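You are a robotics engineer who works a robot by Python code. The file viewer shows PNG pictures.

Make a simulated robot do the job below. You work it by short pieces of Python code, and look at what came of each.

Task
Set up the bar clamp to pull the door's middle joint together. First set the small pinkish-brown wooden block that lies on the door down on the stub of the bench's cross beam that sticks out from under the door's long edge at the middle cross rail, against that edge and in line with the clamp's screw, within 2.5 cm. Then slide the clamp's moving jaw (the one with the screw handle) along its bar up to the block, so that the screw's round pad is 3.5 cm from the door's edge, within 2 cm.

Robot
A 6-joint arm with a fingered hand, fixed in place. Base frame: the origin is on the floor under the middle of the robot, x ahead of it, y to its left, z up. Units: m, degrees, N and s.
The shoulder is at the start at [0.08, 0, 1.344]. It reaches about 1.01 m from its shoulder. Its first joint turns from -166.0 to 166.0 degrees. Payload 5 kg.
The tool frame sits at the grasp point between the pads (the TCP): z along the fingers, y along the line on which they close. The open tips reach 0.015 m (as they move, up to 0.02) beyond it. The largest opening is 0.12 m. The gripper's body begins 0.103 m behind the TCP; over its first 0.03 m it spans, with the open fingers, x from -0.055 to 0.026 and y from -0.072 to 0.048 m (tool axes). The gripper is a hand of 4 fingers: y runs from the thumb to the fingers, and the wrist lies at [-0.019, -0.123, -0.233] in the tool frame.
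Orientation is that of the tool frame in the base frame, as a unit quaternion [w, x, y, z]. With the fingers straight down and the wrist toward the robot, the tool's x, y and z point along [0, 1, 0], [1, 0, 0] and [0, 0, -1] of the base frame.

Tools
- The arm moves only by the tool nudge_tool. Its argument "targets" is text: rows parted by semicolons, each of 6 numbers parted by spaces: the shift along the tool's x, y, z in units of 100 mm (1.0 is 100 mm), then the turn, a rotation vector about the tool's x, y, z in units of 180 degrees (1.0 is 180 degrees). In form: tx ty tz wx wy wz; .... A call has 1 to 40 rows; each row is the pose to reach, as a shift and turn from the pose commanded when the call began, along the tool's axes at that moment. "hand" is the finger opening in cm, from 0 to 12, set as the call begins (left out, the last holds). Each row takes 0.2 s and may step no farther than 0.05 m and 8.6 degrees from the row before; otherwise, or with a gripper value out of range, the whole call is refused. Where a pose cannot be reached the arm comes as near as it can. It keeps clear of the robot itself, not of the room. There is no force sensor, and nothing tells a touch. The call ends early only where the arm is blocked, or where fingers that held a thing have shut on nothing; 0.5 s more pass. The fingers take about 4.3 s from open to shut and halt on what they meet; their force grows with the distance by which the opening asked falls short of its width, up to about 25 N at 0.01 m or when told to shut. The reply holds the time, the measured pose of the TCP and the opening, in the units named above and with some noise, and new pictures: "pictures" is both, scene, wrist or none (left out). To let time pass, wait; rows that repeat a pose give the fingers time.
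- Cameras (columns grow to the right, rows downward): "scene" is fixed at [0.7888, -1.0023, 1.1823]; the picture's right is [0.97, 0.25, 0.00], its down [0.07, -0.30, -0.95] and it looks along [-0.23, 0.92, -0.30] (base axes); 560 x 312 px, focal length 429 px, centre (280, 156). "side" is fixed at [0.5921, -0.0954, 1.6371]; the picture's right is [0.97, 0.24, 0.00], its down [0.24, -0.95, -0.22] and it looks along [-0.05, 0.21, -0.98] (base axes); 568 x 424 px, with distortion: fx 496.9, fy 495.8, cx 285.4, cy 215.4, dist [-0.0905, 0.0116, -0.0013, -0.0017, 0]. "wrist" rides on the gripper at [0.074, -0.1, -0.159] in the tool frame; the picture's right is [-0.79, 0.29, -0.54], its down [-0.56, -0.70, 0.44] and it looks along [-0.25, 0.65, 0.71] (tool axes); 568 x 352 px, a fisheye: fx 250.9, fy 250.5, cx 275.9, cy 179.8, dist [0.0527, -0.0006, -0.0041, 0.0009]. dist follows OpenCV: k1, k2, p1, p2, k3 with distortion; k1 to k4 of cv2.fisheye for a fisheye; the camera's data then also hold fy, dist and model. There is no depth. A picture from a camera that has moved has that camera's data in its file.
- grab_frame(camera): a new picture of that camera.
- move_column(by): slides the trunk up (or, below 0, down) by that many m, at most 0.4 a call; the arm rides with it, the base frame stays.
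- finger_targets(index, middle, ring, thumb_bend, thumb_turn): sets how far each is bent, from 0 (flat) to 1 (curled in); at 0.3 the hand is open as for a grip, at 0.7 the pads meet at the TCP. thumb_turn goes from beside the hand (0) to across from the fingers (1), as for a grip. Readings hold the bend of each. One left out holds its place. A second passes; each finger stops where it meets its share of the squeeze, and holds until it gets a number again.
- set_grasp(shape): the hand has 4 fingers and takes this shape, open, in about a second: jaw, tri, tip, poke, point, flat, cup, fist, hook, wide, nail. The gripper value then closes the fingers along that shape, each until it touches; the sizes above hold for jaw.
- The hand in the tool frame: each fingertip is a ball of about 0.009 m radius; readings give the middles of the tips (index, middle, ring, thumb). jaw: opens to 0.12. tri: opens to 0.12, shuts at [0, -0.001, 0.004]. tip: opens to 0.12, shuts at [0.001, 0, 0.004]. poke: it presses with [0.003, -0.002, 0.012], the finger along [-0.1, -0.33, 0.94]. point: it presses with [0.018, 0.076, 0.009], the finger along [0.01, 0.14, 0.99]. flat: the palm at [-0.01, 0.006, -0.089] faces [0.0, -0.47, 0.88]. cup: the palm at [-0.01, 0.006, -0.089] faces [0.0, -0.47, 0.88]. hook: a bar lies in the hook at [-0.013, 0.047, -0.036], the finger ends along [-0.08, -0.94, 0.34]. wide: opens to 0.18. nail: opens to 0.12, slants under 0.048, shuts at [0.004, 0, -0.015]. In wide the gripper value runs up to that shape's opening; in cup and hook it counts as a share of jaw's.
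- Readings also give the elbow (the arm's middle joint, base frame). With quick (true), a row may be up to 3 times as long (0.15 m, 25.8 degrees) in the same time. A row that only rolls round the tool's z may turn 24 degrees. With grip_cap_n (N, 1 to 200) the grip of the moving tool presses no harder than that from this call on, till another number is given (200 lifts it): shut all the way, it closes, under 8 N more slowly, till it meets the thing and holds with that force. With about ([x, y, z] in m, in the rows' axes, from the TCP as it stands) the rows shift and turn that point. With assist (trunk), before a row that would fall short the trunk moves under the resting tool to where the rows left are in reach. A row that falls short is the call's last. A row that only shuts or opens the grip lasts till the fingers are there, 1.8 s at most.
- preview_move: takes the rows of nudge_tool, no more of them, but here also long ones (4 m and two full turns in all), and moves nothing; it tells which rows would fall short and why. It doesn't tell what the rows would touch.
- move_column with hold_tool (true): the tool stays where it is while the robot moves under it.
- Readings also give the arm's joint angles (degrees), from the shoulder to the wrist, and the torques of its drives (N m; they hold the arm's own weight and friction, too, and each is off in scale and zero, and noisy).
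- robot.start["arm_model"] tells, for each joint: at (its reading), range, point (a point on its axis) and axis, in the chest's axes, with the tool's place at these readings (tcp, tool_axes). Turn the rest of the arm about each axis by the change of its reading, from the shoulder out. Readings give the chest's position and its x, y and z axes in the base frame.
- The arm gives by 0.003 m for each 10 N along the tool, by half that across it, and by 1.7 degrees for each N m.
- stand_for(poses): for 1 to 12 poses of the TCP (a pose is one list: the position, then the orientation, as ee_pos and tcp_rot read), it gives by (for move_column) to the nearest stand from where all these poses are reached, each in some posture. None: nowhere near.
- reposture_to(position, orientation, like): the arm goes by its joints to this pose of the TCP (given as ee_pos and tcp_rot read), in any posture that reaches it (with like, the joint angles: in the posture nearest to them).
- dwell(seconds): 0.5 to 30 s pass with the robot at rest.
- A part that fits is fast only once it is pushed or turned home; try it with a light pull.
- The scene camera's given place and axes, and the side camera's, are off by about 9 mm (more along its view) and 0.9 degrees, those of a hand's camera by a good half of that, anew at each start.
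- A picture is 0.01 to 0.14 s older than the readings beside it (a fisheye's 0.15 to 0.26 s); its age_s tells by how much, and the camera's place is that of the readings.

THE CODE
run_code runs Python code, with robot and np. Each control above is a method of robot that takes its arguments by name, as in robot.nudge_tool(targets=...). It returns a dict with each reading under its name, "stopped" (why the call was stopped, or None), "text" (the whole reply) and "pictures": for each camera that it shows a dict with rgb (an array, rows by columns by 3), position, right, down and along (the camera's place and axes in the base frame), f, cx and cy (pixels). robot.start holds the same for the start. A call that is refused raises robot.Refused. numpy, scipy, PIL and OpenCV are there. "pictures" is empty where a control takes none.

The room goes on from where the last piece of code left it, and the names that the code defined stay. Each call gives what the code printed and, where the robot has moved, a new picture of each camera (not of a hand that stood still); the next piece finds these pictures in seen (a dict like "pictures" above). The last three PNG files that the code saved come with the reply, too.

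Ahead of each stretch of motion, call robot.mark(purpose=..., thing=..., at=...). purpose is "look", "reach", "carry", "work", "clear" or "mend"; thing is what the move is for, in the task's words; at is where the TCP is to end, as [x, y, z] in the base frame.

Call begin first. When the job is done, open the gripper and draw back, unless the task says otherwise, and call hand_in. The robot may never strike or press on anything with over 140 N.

Request:
begin()

```text
The code runs in /workdir/runs/start0.
clock: 0.0
ee_pos: [0.4505, 0.174, 0.9762]
tcp_rot: [0.0, 0.707, 0.707, -0.001]
gripper_width: 0.1194
shape: jaw
bend: [0.3, 0.3, 0.3, 0.3, 0.97]
fingertips: [[0.0083, 0.0681, 0.0039], [-0.0143, 0.0689, 0.005], [-0.0364, 0.0685, 0.0006], [-0.0003, -0.0696, 0.0018]]
joint angles: [-32.1, 5.5, 0.0, 142.2, -20.4, -113.7, 18.1]
joint torques: [1.22, 10.09, 0.41, 6.5, -0.22, 1.18, 0.06]
elbow: [0.1471, 0.0397, 0.9414]
trunk travel left (down, up): [-0.623, 0.217]
chest position: [-0.0002, -0.0002, 1.3437]
chest axes: [[1.0, 0.0004, 0.0], [-0.0004, 1.0, 0.0], [0.0, 0.0, 1.0]]
at 0 s; pictures: scene, wrist, side
```

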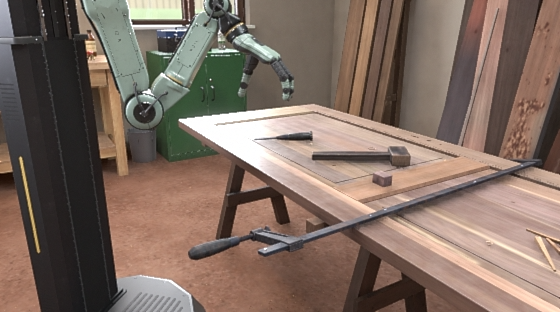

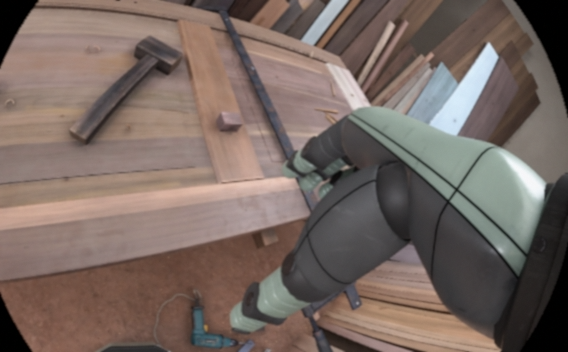

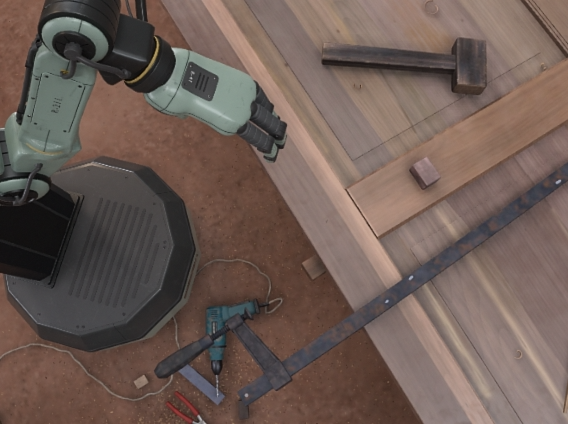

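```python
from PIL import Image
import cv2
print(robot.start.keys())
for k,v in robot.start.items():
    if k not in('pictures','text'): print(k,v)
P=robot.start['pictures']
for k,v in P.items():
    print(k,{a:b for a,b in v.items() if a!='rgb'}, v['rgb'].shape)
def up(img,name,box=None,s=3):
    im=Image.fromarray(img)
    if box: im=im.crop(box)
    im=im.resize((im.width*s,im.height*s),Image.BICUBIC); im.save(name)
up(P['scene']['rgb'],'scene.png',s=3)
up(P['side']['rgb'],'side.png',s=3)
up(P['wrist']['rgb'],'wrist.png',s=3)
```

```text
dict_keys(['stopped', 'text', 'clock', 'ee_pos', 'tcp_rot', 'gripper_width', 'shape', 'bend', 'fingertips', 'joint angles', 'joint torques', 'elbow', 'trunk travel left (down, up)', 'chest position', 'chest axes', 'pictures', 'arm_model'])
stopped None
clock 0.0
ee_pos [0.4505, 0.174, 0.9762]
tcp_rot [0.0, 0.707, 0.707, -0.001]
gripper_width 0.1194
shape jaw
bend [0.3, 0.3, 0.3, 0.3, 0.97]
fingertips [[0.0083, 0.0681, 0.0039], [-0.0143, 0.0689, 0.005], [-0.0364, 0.0685, 0.0006], [-0.0003, -0.0696, 0.0018]]
joint angles [-32.1, 5.5, 0.0, 142.2, -20.4, -113.7, 18.1]
joint torques [1.22, 10.09, 0.41, 6.5, -0.22, 1.18, 0.06]
elbow [0.1471, 0.0397, 0.9414]
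trunk travel left (down, up) [-0.623, 0.217]
chest position [-0.0002, -0.0002, 1.3437]
chest axes [[1.0, 0.0004, 0.0], [-0.0004, 1.0, 0.0], [0.0, 0.0, 1.0]]
arm_model {'at': [-32.09, 5.49, 0.0, 142.19, -20.41, -113.72, 18.07], 'range': [[-164.0, 164.0], [-66.0, 124.0], [0.0, 0.0], [2.0, 147.0], [-164.0, 164.0], [-115.0, 115.0], [-172.0, 172.0]], 'point': [[0.0799, -0.0001, 0.1051], [0.0799, -0.0001, 0.0001], [0.0898, 0.0061, -0.1215], [0.1456, 0.0411, -0.4015], [0.2226, 0.0894, -0.3303], [0.3272, 0.155, -0.1349], [0.3694, 0.1551, -0.1909]], 'axis': [[0.0, 0.0, -1.0], [0.5313, -0.8472, 0.0], [0.0, 0.0, 0.0], [0.5313, -0.8472, 0.0], [0.453, 0.284, 0.8451], [0.2482, -0.9506, 0.1865], [0.6017, 0.0004, -0.7987]], 'slides': [False, False, False, False, False, False, False], 'tcp': [0.4501, 0.1746, -0.3679], 'tool_axes': [[-0.0005, 1.0, 0.0002], [1.0, 0.0005, -0.0001], [-0.0001, 0.0002, -1.0]]}
scene {'position': array([ 0.7888, -1.0023,  1.1823]), 'right': array([0.9695, 0.2451, 0.    ]), 'down': array([ 0.0747, -0.2955, -0.9524]), 'along': array([-0.2334,  0.9234, -0.3048]), 'f': 428.6, 'cx': 280.0, 'cy': 156.0, 'age_s': 0.113} (312, 560, 3)
wrist {'position': array([0.3487, 0.2479, 1.1347]), 'right': array([ 0.2898, -0.789 ,  0.5417]), 'down': array([-0.7003, -0.5606, -0.4419]), 'along': array([ 0.6523, -0.2513, -0.7151]), 'f': 250.9, 'cx': 275.9, 'cy': 179.8, 'fy': 250.5, 'dist': array([ 0.0527, -0.0006, -0.0041,  0.0009]), 'model': 'fisheye', 'age_s': 0.207} (352, 568, 3)
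side {'position': array([ 0.5921, -0.0954,  1.6371]), 'right': array([0.9699, 0.2436, 0.    ]), 'down': array([ 0.2376, -0.946 , -0.2204]), 'along': array([-0.0537,  0.2138, -0.9754]), 'f': 496.9, 'cx': 285.4, 'cy': 215.4, 'fy': 495.8, 'dist': array([-0.0905,  0.0116, -0.0013, -0.0017,  0.    ]), 'model': 'radial', 'age_s': 0.072} (424, 568, 3)
at 0 s; pictures: scene.png, side.png, wrist.png
```

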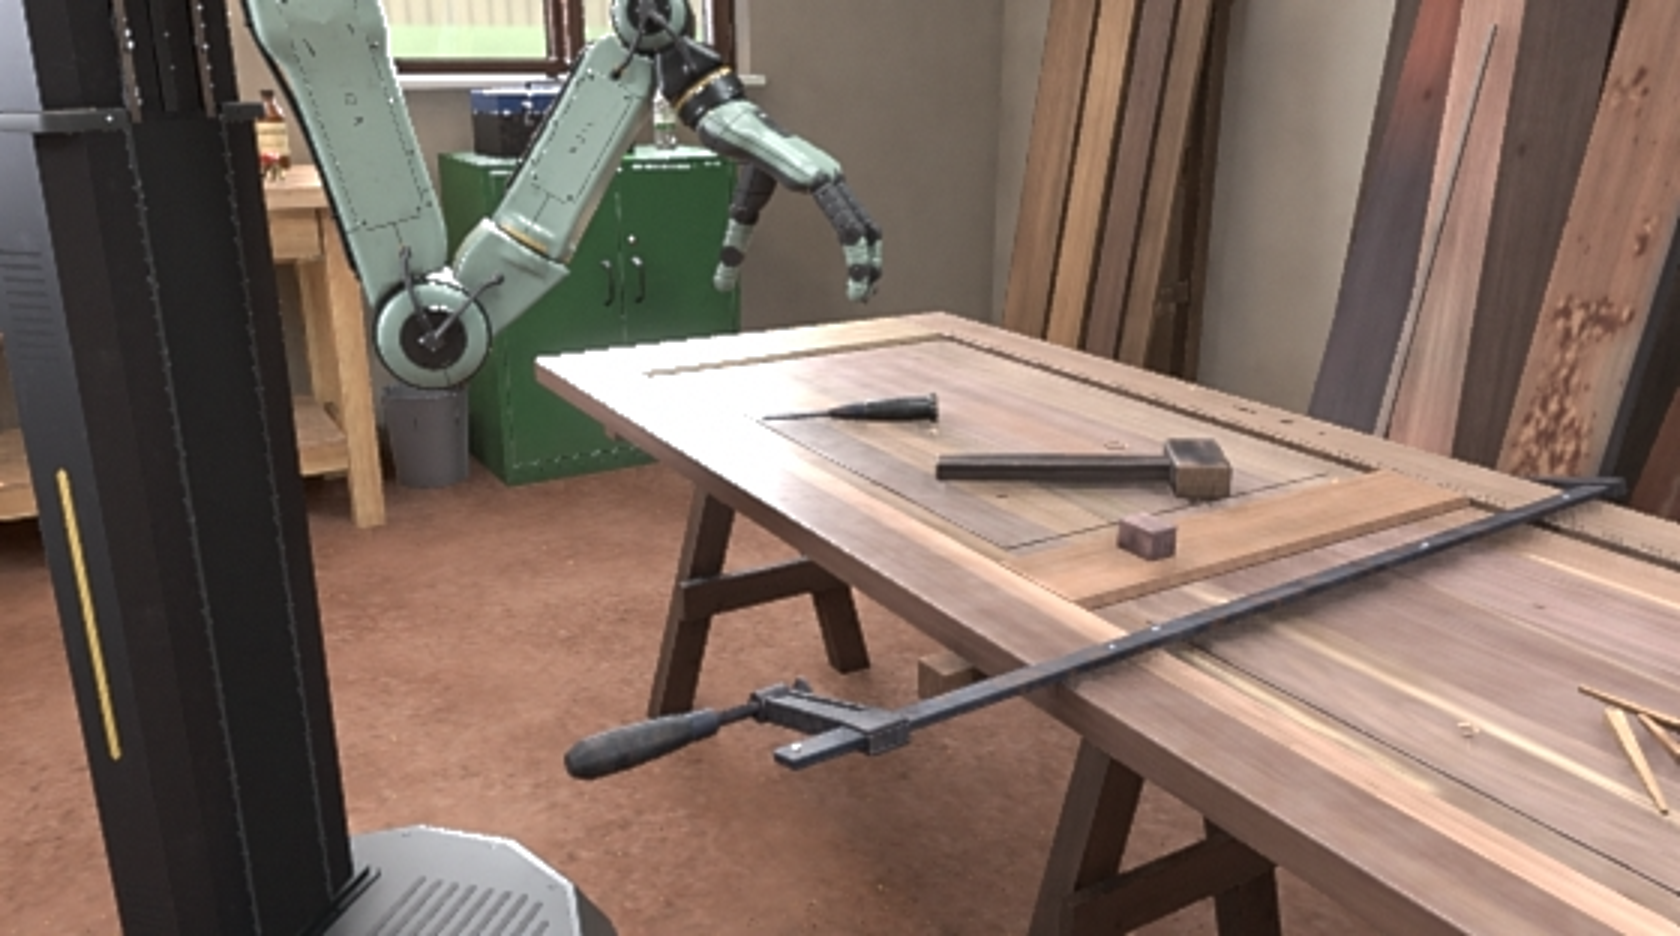

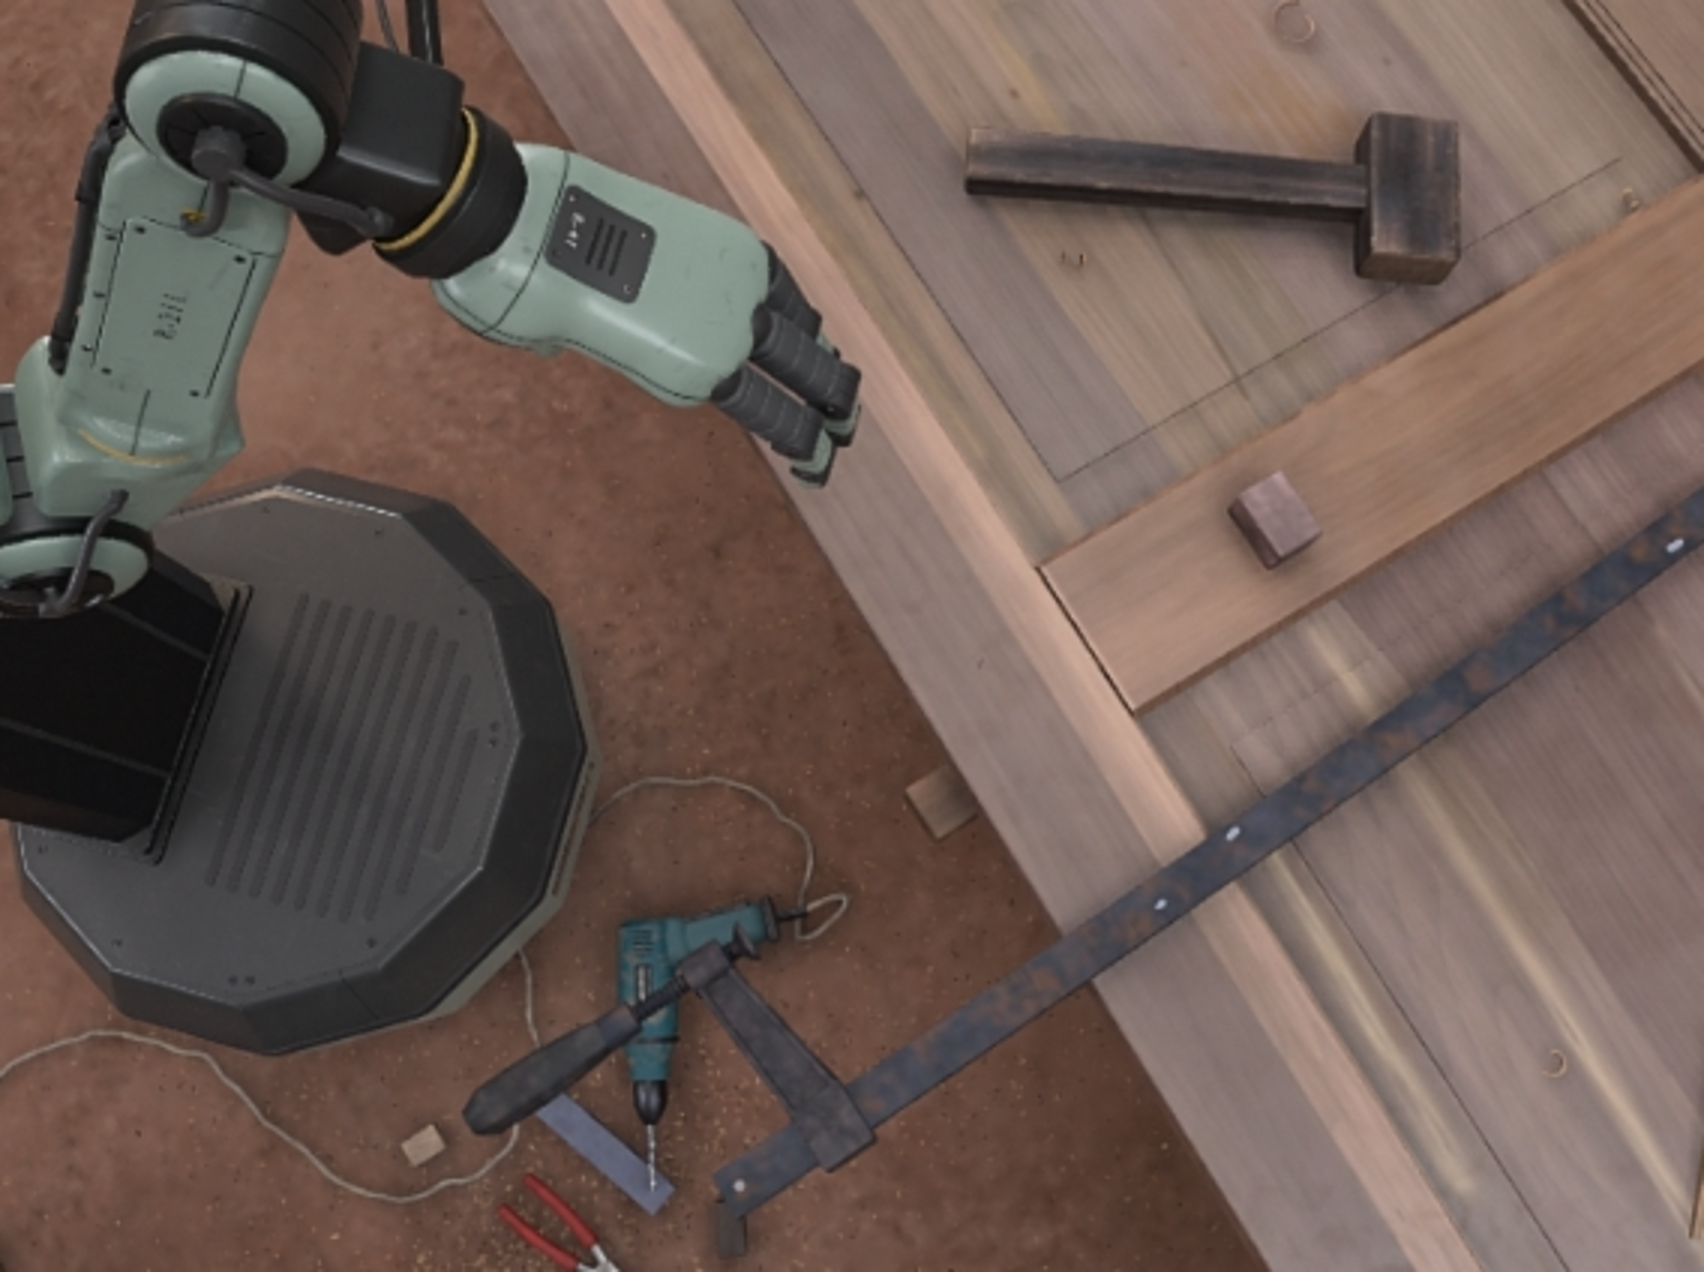

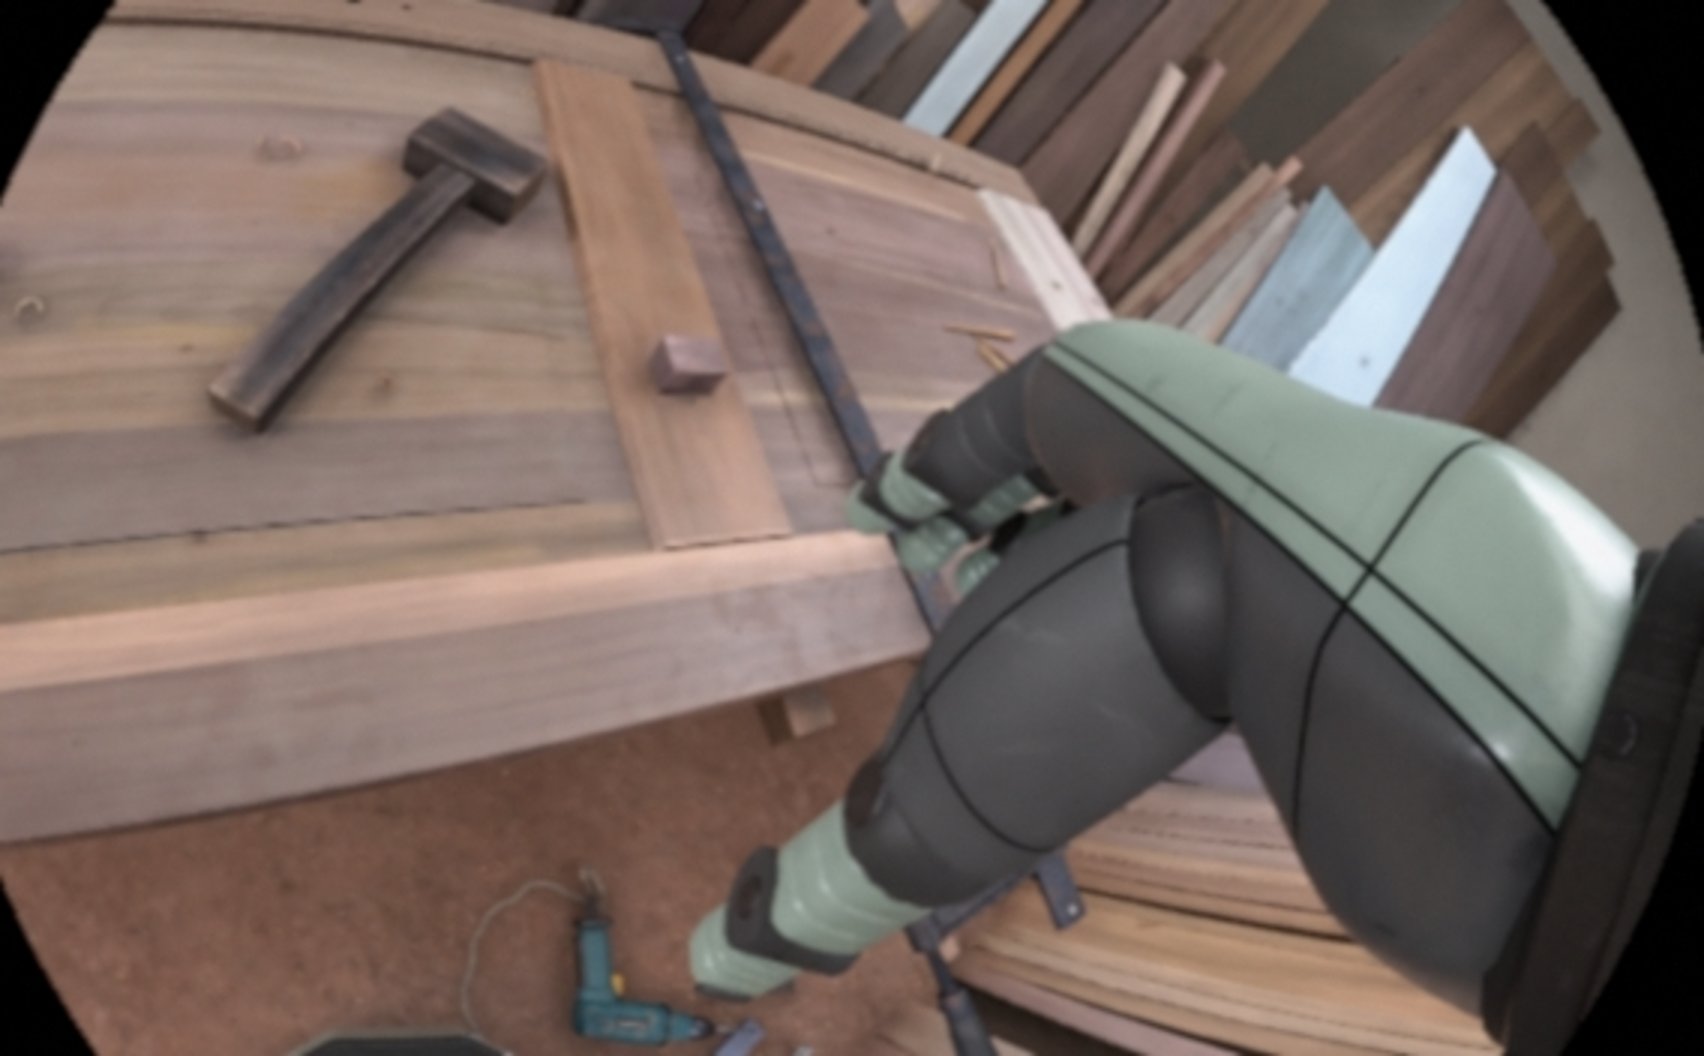

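```python
def avg(cam,n=8):
    fr=[]
    for i in range(n):
        r=robot.grab_frame(camera=cam); p=r['pictures'][cam]; fr.append(p['rgb'].astype(float))
    p=dict(p); p['rgb']=np.clip(np.mean(fr,0),0,255).astype(np.uint8); return p
A={c:avg(c) for c in('scene','side','wrist')}
from PIL import ImageDraw
def zoom(img,name,box,s=10,pts=None,step=10,gam=1.0,lines=None):
    if gam!=1: img=(255*(img/255.)**gam).astype(np.uint8)
    im=Image.fromarray(img).crop(box); im=im.resize((im.width*s,im.height*s),Image.LANCZOS)
    d=ImageDraw.Draw(im)
    # pixel centres at integer coordinates
    T=lambda u,v:((u-box[0]+.5)*s,(v-box[1]+.5)*s)
    for x in range((box[0]//step+1)*step,box[2],step):
        X=T(x,0)[0]; d.line([X,0,X,8],fill='yellow'); d.text((X+2,8),str(x),fill='yellow')
    for y in range((box[1]//step+1)*step,box[3],step):
        Y=T(0,y)[1]; d.line([0,Y,8,Y],fill='yellow'); d.text((10,Y-4),str(y),fill='yellow')
    if pts is not None:
        for p in pts:
            X,Y=T(*p); d.ellipse([X-3,Y-3,X+3,Y+3],outline='cyan')
    if lines is not None:
        for a,b in lines: d.line([T(*a),T(*b)],fill='cyan')
    im.save(name)
zoom(A['side']['rgb'],'a.png',(390,140,460,205),14)
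zoom(A['scene']['rgb'],'b.png',(350,155,420,200),14)
zoom(A['wrist']['rgb'],'c.png',(195,95,265,150),14)
for c in A: print({a:b for a,b in A[c].items() if a!='rgb'})
```

```text
{'position': array([ 0.7888, -1.0023,  1.1823]), 'right': array([0.9695, 0.2451, 0.    ]), 'down': array([ 0.0747, -0.2955, -0.9524]), 'along': array([-0.2334,  0.9234, -0.3048]), 'f': 428.6, 'cx': 280.0, 'cy': 156.0, 'age_s': 0.113}
{'position': array([ 0.5921, -0.0954,  1.6371]), 'right': array([0.9699, 0.2436, 0.    ]), 'down': array([ 0.2376, -0.946 , -0.2204]), 'along': array([-0.0537,  0.2138, -0.9754]), 'f': 496.9, 'cx': 285.4, 'cy': 215.4, 'fy': 495.8, 'dist': array([-0.0905,  0.0116, -0.0013, -0.0017,  0.    ]), 'model': 'radial', 'age_s': 0.072}
{'position': array([0.3487, 0.2479, 1.1347]), 'right': array([ 0.2898, -0.789 ,  0.5417]), 'down': array([-0.7003, -0.5606, -0.4419]), 'along': array([ 0.6523, -0.2513, -0.7151]), 'f': 250.9, 'cx': 275.9, 'cy': 179.8, 'fy': 250.5, 'dist': array([ 0.0527, -0.0006, -0.0041,  0.0009]), 'model': 'fisheye', 'age_s': 0.207}
at 0 s; pictures: a.png, b.png, c.png
```

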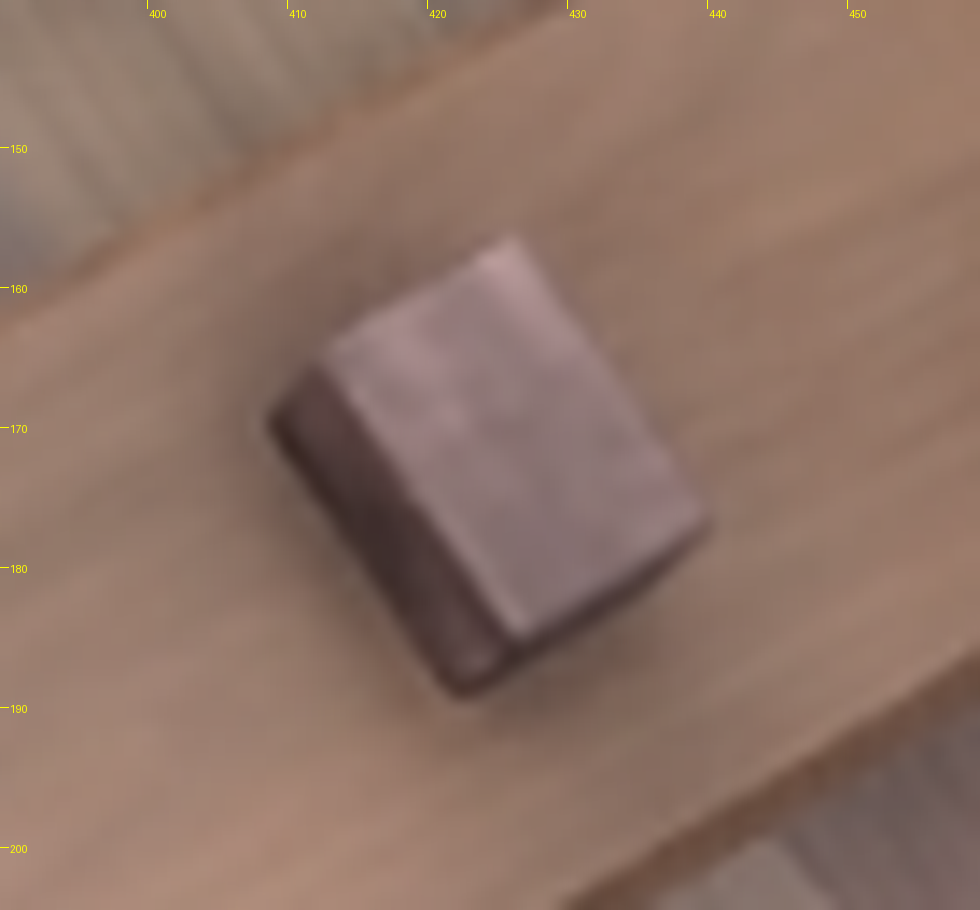

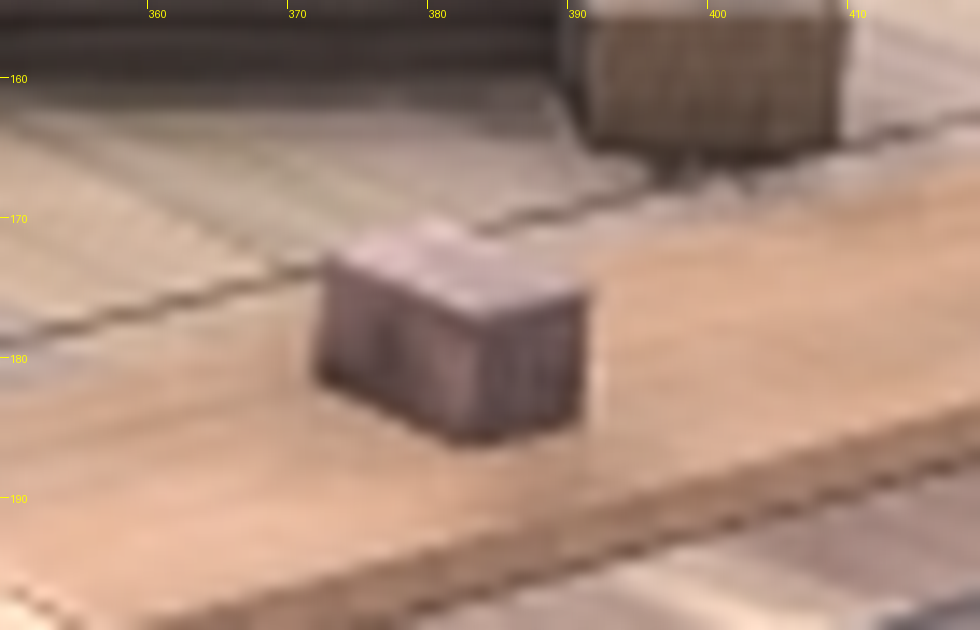

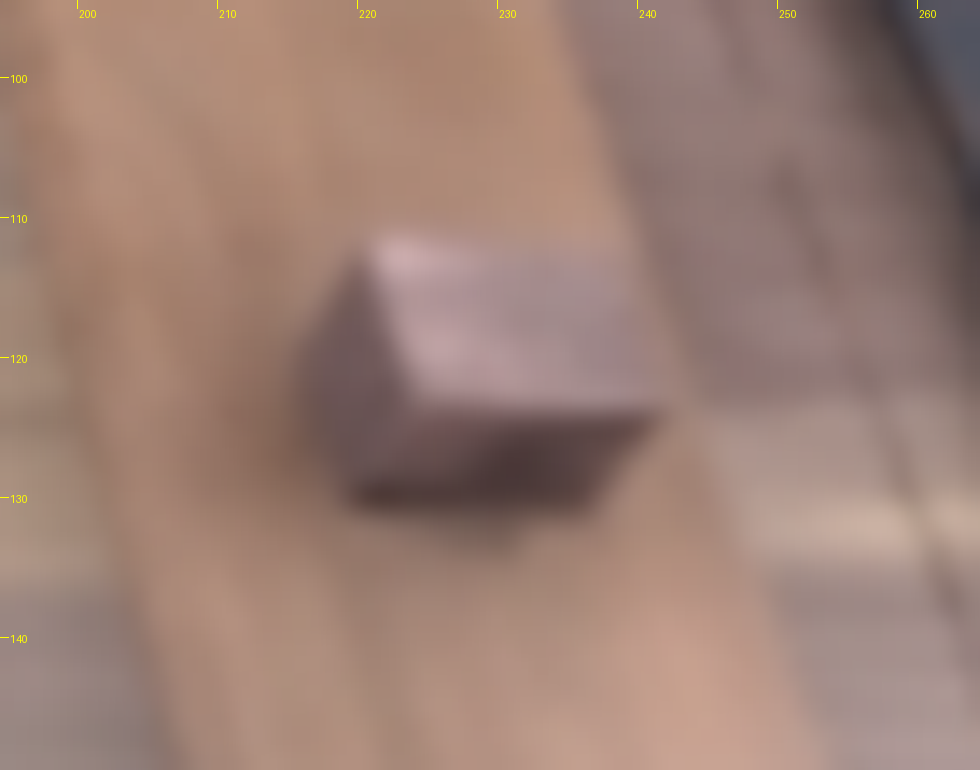

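```python
zoom(A['side']['rgb'],'a.png',(285,225,385,315),11,gam=.8)
zoom(A['scene']['rgb'],'b.png',(290,185,390,250),12,gam=.7)
zoom(A['wrist']['rgb'],'c.png',(205,165,305,255),11,gam=.8)
```

```text
at 0 s; pictures: a.png, b.png, c.png
```

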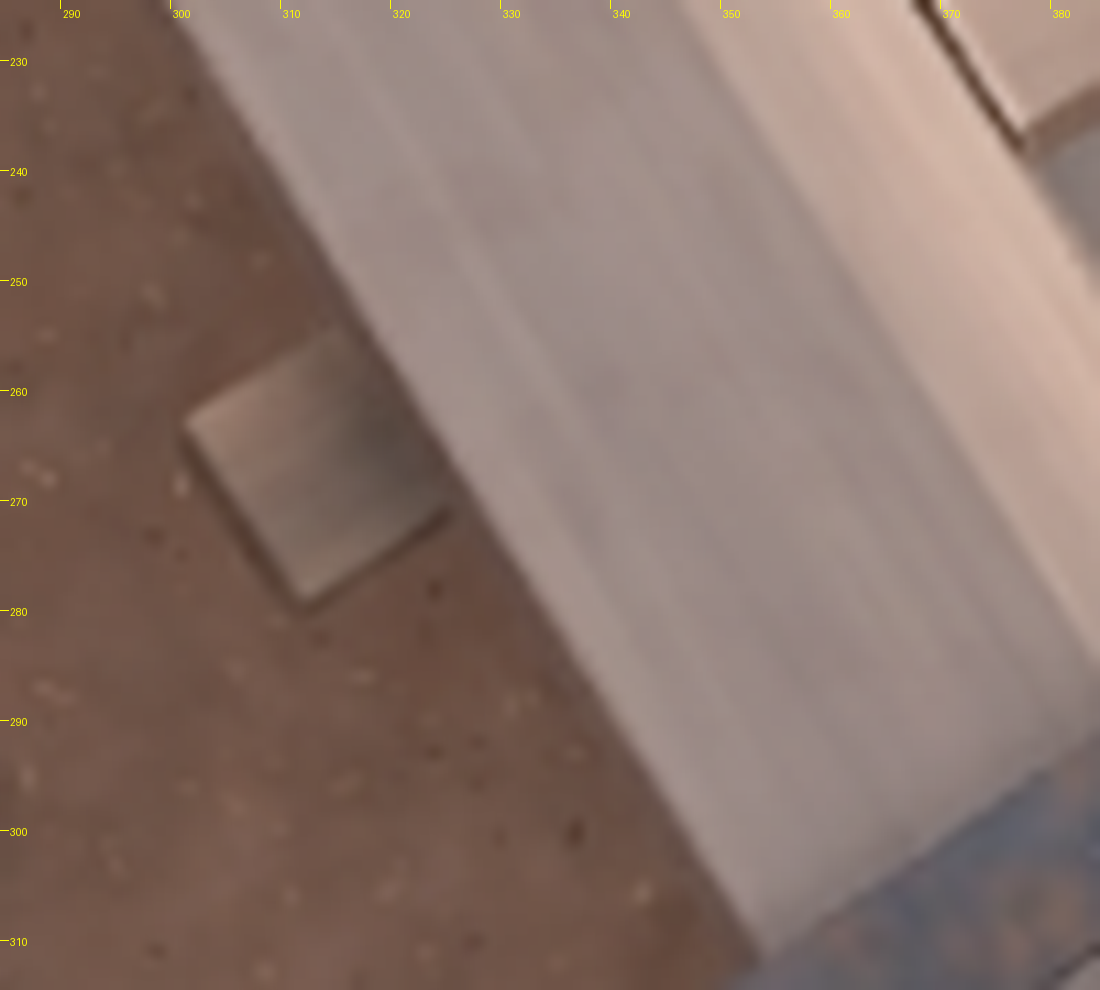

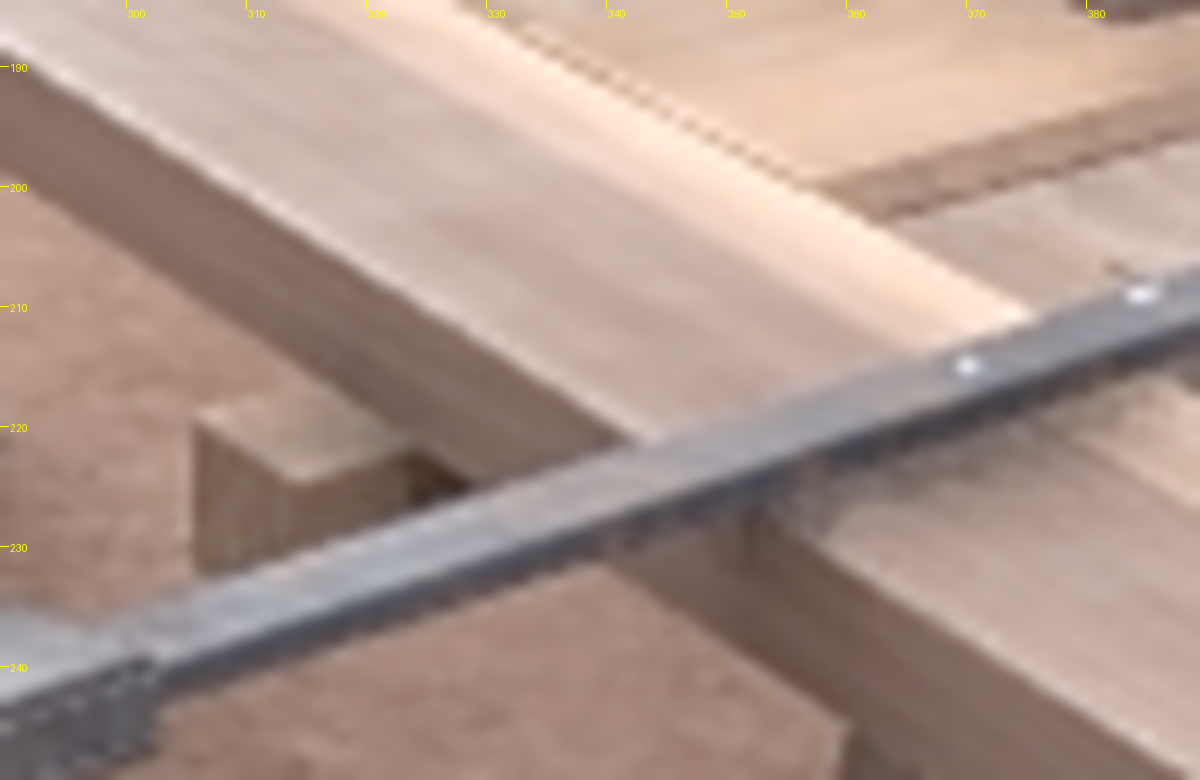

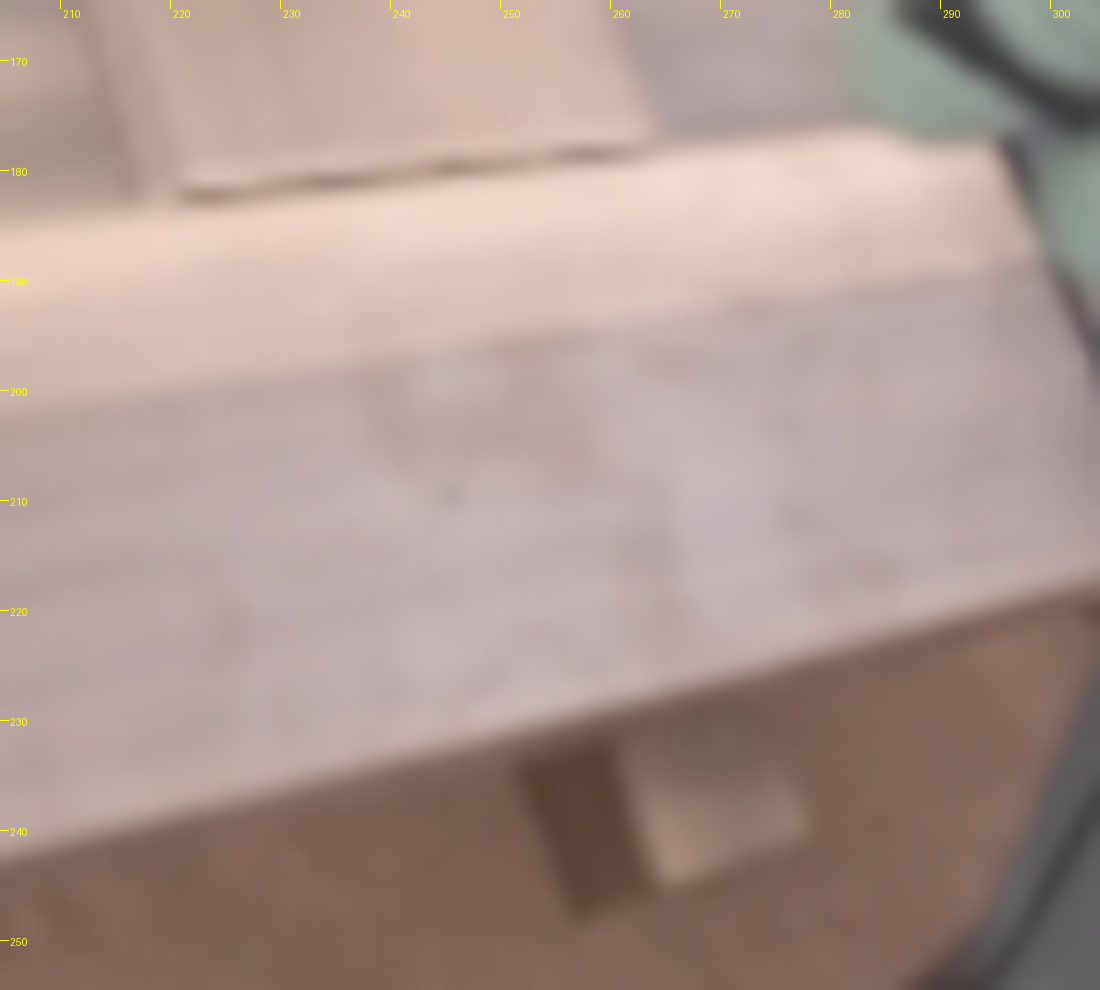

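```python
zoom(A['side']['rgb'],'a.png',(145,295,310,424),8,gam=.7)
zoom(A['scene']['rgb'],'b.png',(180,210,320,270),10,gam=.7)
zoom(A['wrist']['rgb'],'c.png',(280,270,380,352),11,gam=.7)
```

```text
at 0 s; pictures: a.png, b.png, c.png
```

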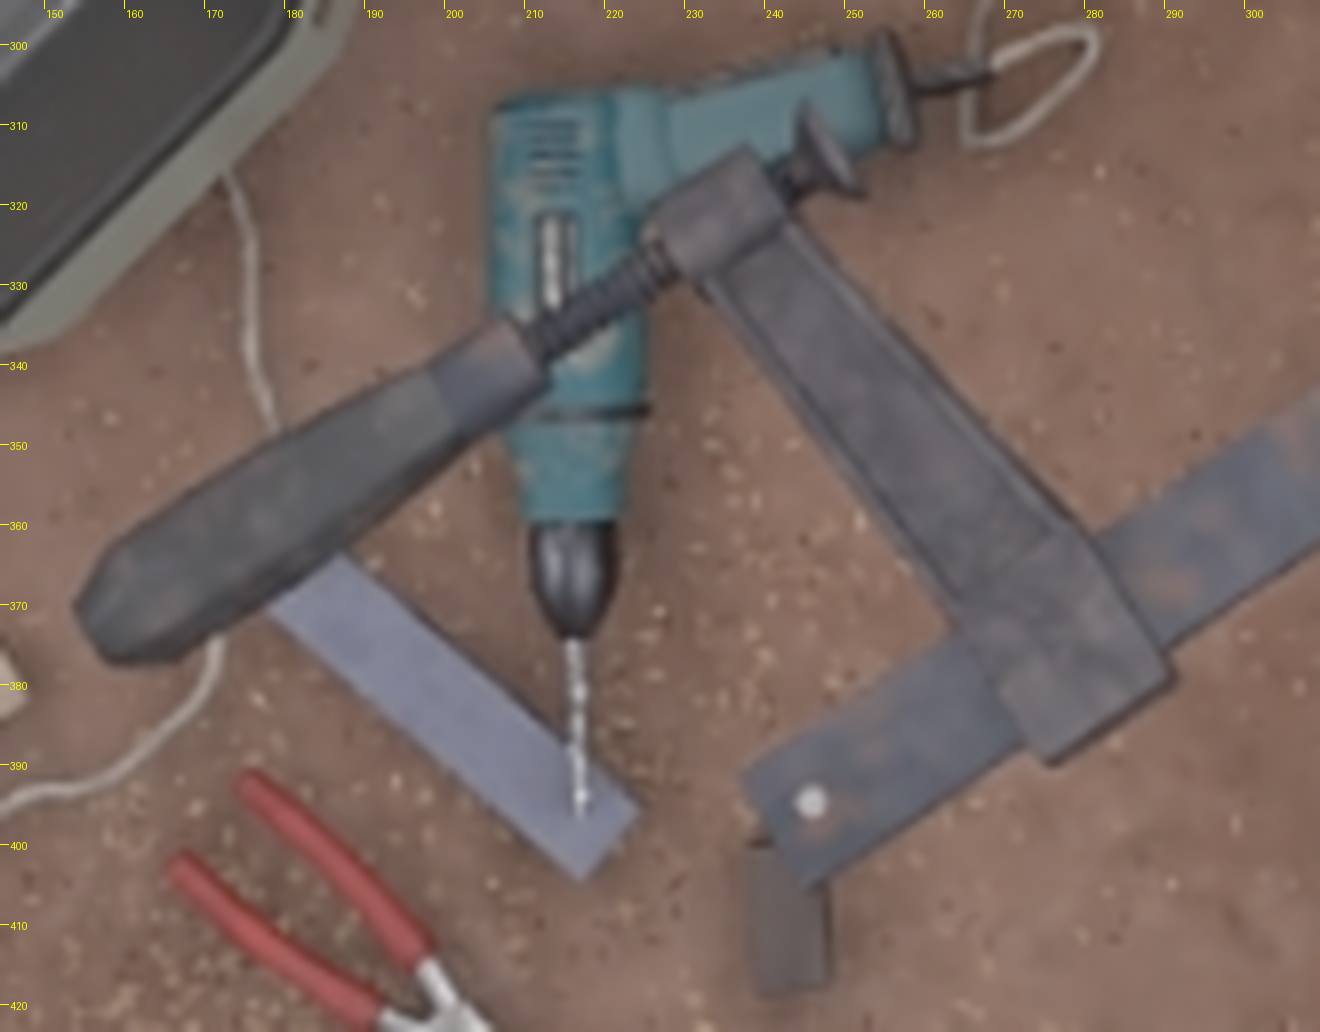

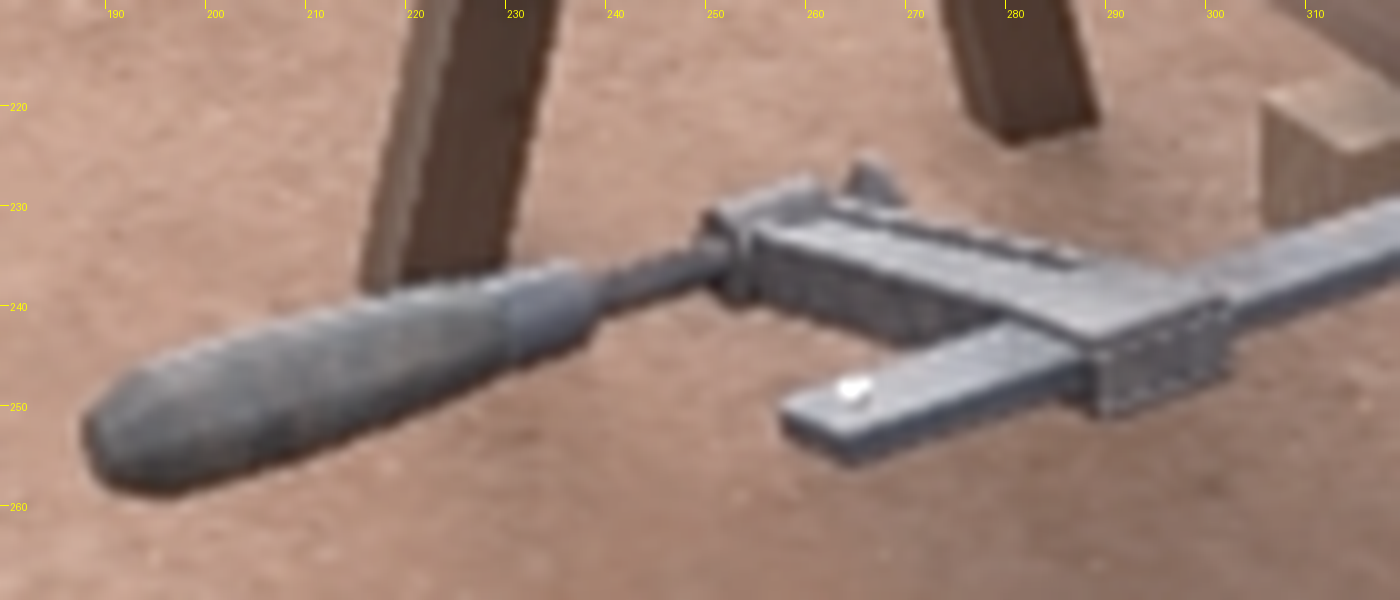

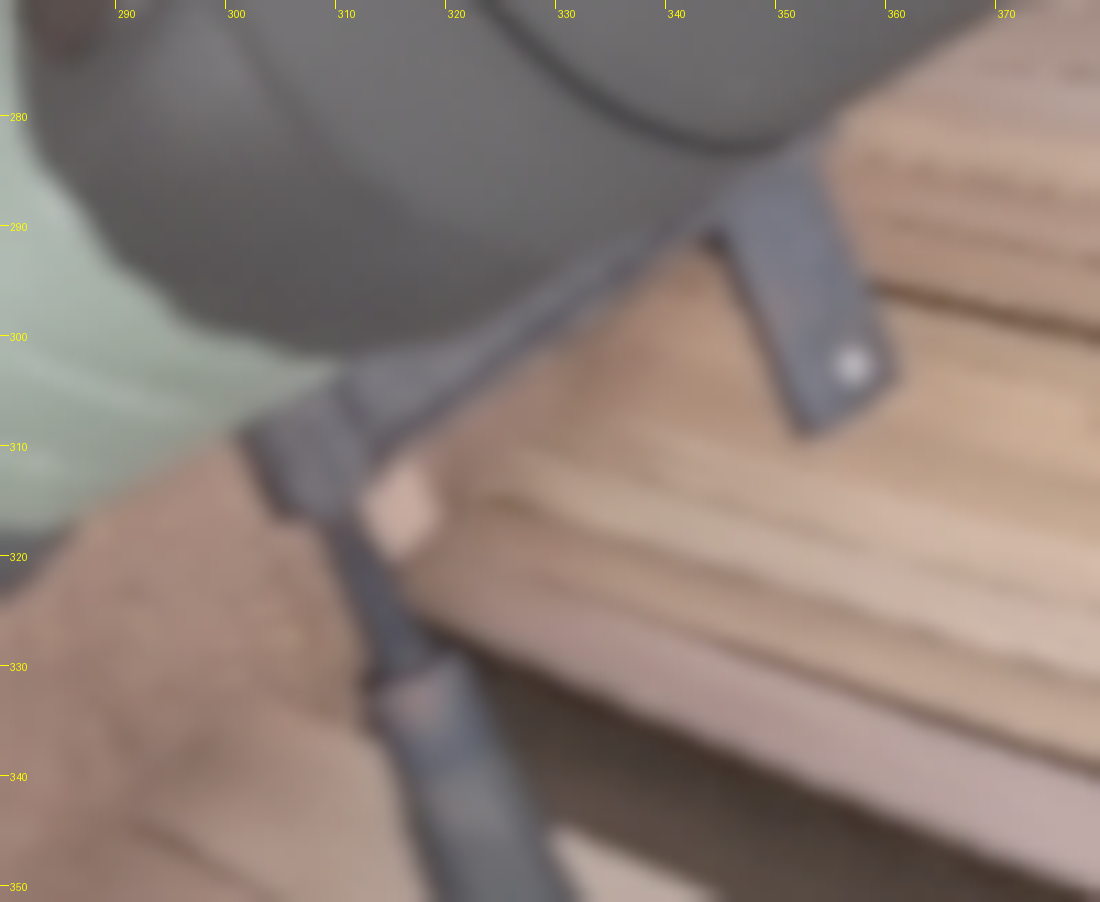

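```python
from scipy.spatial.transform import Rotation as Rot
from scipy.optimize import least_squares
def q2R(q): return Rot.from_quat([q[1],q[2],q[3],q[0]]).as_matrix()
def R2q(R):
    q=Rot.from_matrix(R).as_quat(); return [q[3],q[0],q[1],q[2]]
def camR(c):
    M=np.array([c['right'],c['down'],c['along']]).T
    u,s,vt=np.linalg.svd(M); return u@vt
def proj(c,X):
    X=np.atleast_2d(X).astype(float); Y=(X-c['position'])@camR(c)
    x=Y[:,0]/Y[:,2]; y=Y[:,1]/Y[:,2]; m=c.get('model')
    if m=='fisheye':
        rr=np.hypot(Y[:,0],Y[:,1])+1e-12; th=np.arctan2(rr,Y[:,2]); k=c['dist']
        td=th*(1+k[0]*th**2+k[1]*th**4+k[2]*th**6+k[3]*th**8); x=Y[:,0]/rr*td; y=Y[:,1]/rr*td
    elif m=='radial':
        k1,k2,p1,p2,k3=c['dist']; r2=x*x+y*y; f=1+k1*r2+k2*r2**2+k3*r2**3
        x,y=x*f+2*p1*x*y+p2*(r2+2*x*x), y*f+p1*(r2+2*y*y)+2*p2*x*y
    return np.stack([c['f']*x+c['cx'],c.get('fy',c['f'])*y+c['cy']],1)
def ray(c,uv):
    K=np.array([[c['f'],0,c['cx']],[0,c.get('fy',c['f']),c['cy']],[0,0,1]]); p=np.array([[uv]],float); m=c.get('model')
    if m=='fisheye': x=cv2.fisheye.undistortPoints(p,K,np.array(c['dist'],float))[0,0]
    elif m=='radial': x=cv2.undistortPoints(p,K,np.array(c['dist'],float))[0,0]
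    else: x=cv2.undistortPoints(p,K,None)[0,0]
    d=camR(c)@np.array([x[0],x[1],1]); return d/np.linalg.norm(d)
def tri(obs):
    M=np.zeros((3,3)); b=np.zeros(3)
    for c,uv in obs:
        d=ray(c,uv); Q=np.eye(3)-np.outer(d,d); M+=Q; b+=Q@c['position']
    return np.linalg.solve(M,b)
def onz(c,uv,z):
    d=ray(c,uv); return c['position']+d*(z-c['position'][2])/d[2]
np.set_printoptions(precision=4,suppress=True)
s=robot.start
tips0=np.array(s['fingertips'])@q2R(s['tcp_rot']).T+s['ee_pos']
print(tips0)
for c in A: print(c,proj(A[c],tips0))
zoom(A['side']['rgb'],'a.png',(235,85,305,175),11,pts=proj(A['side'],tips0),gam=.8)
zoom(A['scene']['rgb'],'b.png',(225,50,305,110),14,pts=proj(A['scene'],tips0),gam=.8)
zoom(A['wrist']['rgb'],'c.png',(215,135,355,345),6,pts=proj(A['wrist'],tips0),gam=.8)
```

```text
[[0.5186 0.1823 0.9722]
 [0.5194 0.1597 0.9711]
 [0.519  0.1376 0.9756]
 [0.3809 0.1737 0.9745]]
scene [[289.9529  96.2795]
 [288.4232  98.0179]
 [286.47    97.7809]
 [243.0608  93.9827]]
side [[282.8322 122.5701]
 [279.5105 137.2366]
 [275.3448 150.232 ]
 [189.1839 106.0442]]
wrist [[289.2508 169.1203]
 [306.285  181.9793]
 [325.1646 192.4362]
 [247.7452 313.4164]]
at 0 s; pictures: a.png, b.png, c.png
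```

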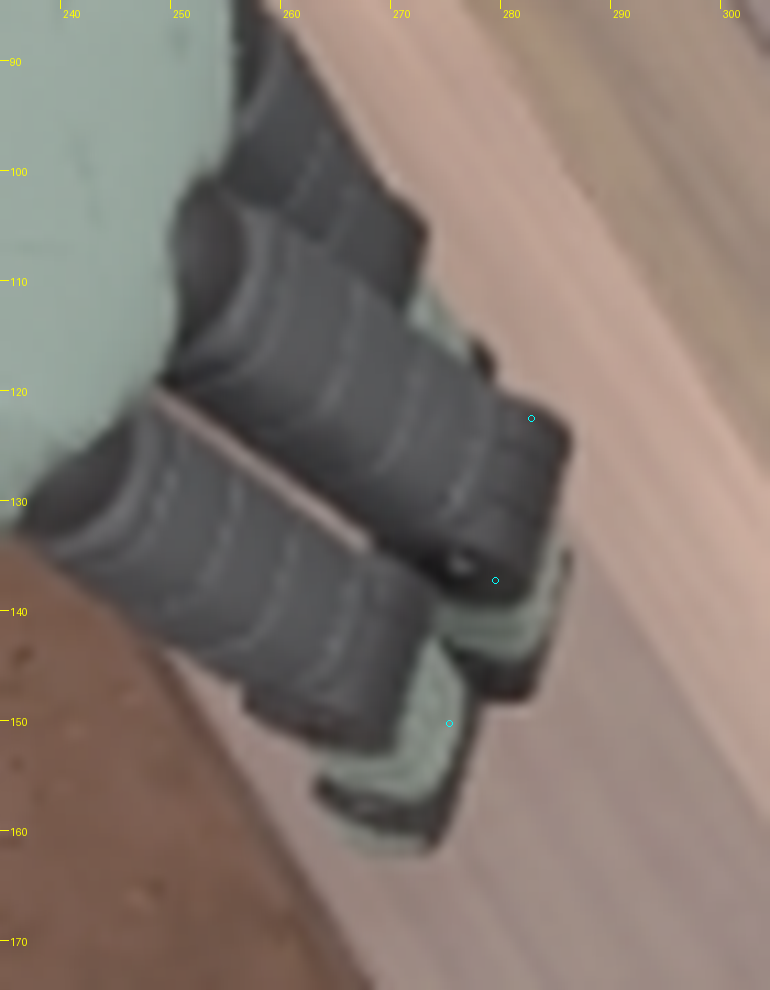

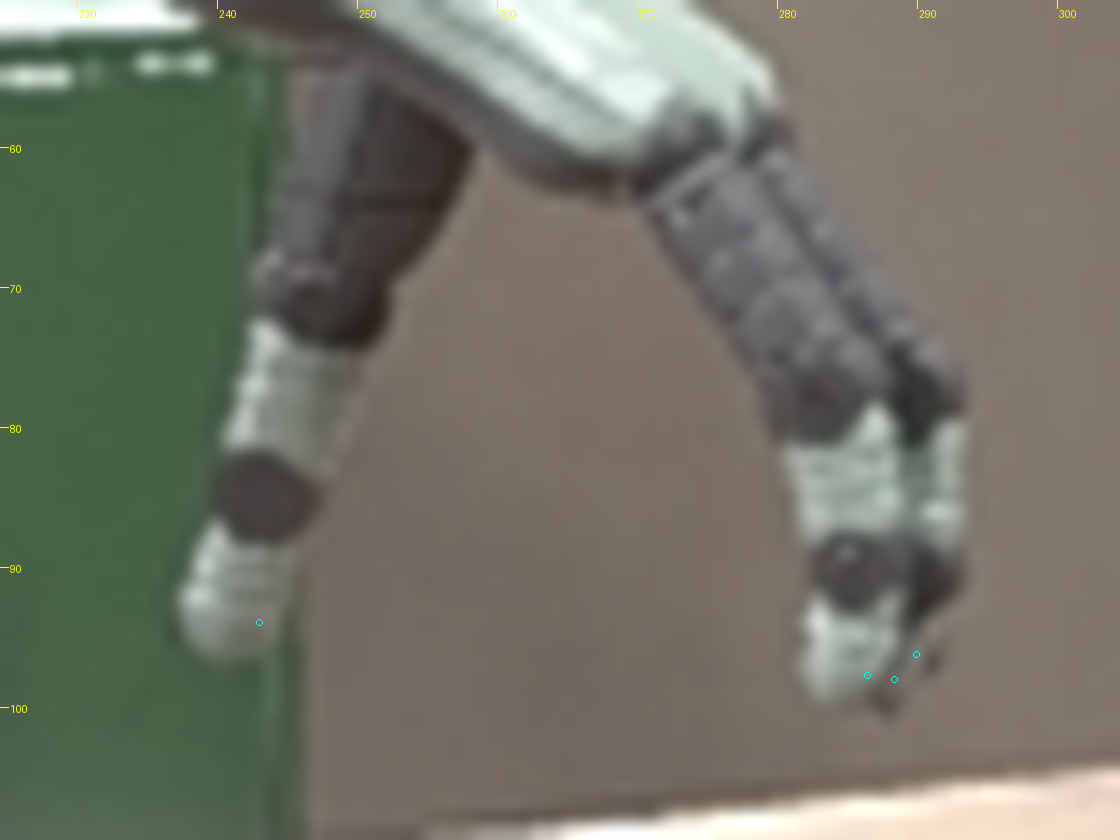

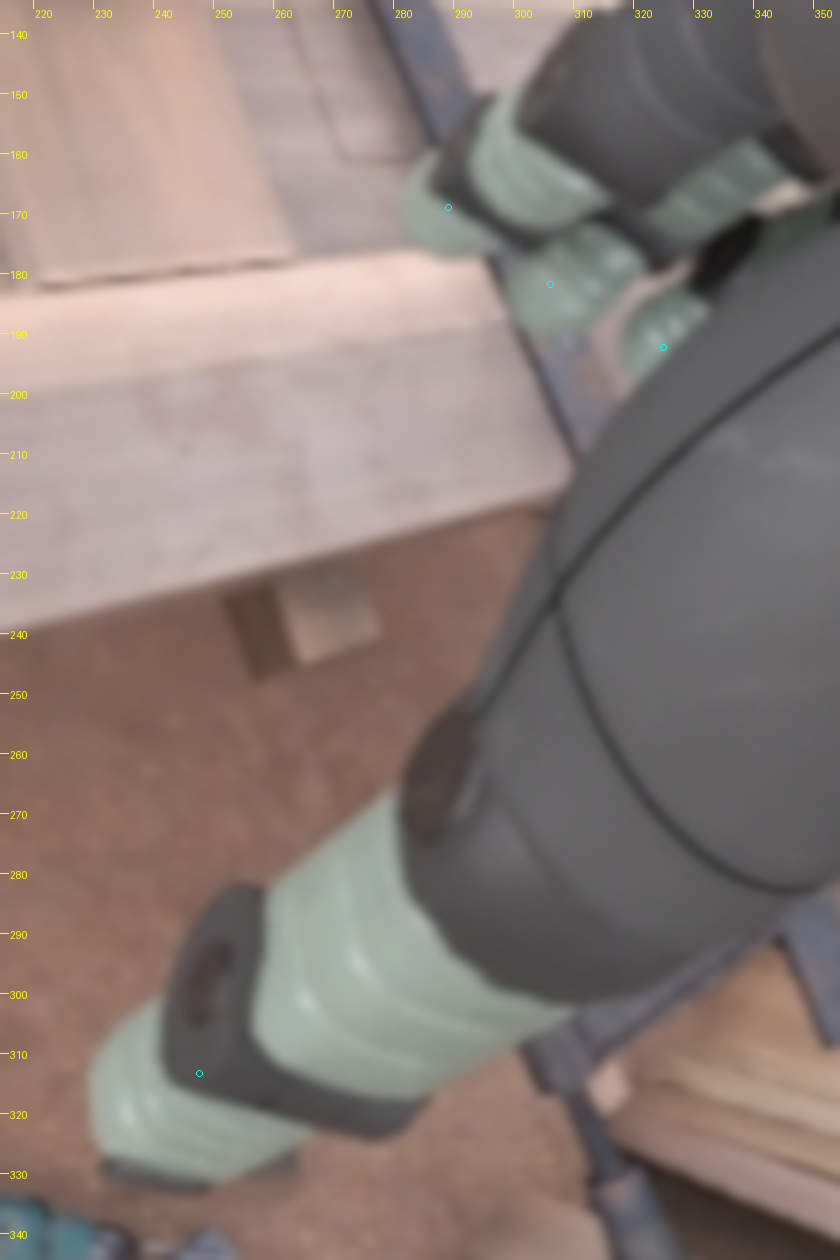

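```python
zoom(A['side']['rgb'],'a.png',(310,20,568,245),5)
zoom(A['scene']['rgb'],'b.png',(300,130,560,230),6)
zoom(A['wrist']['rgb'],'c.png',(55,0,285,195),6)
```

```text
at 0 s; pictures: a.png, b.png, c.png
```

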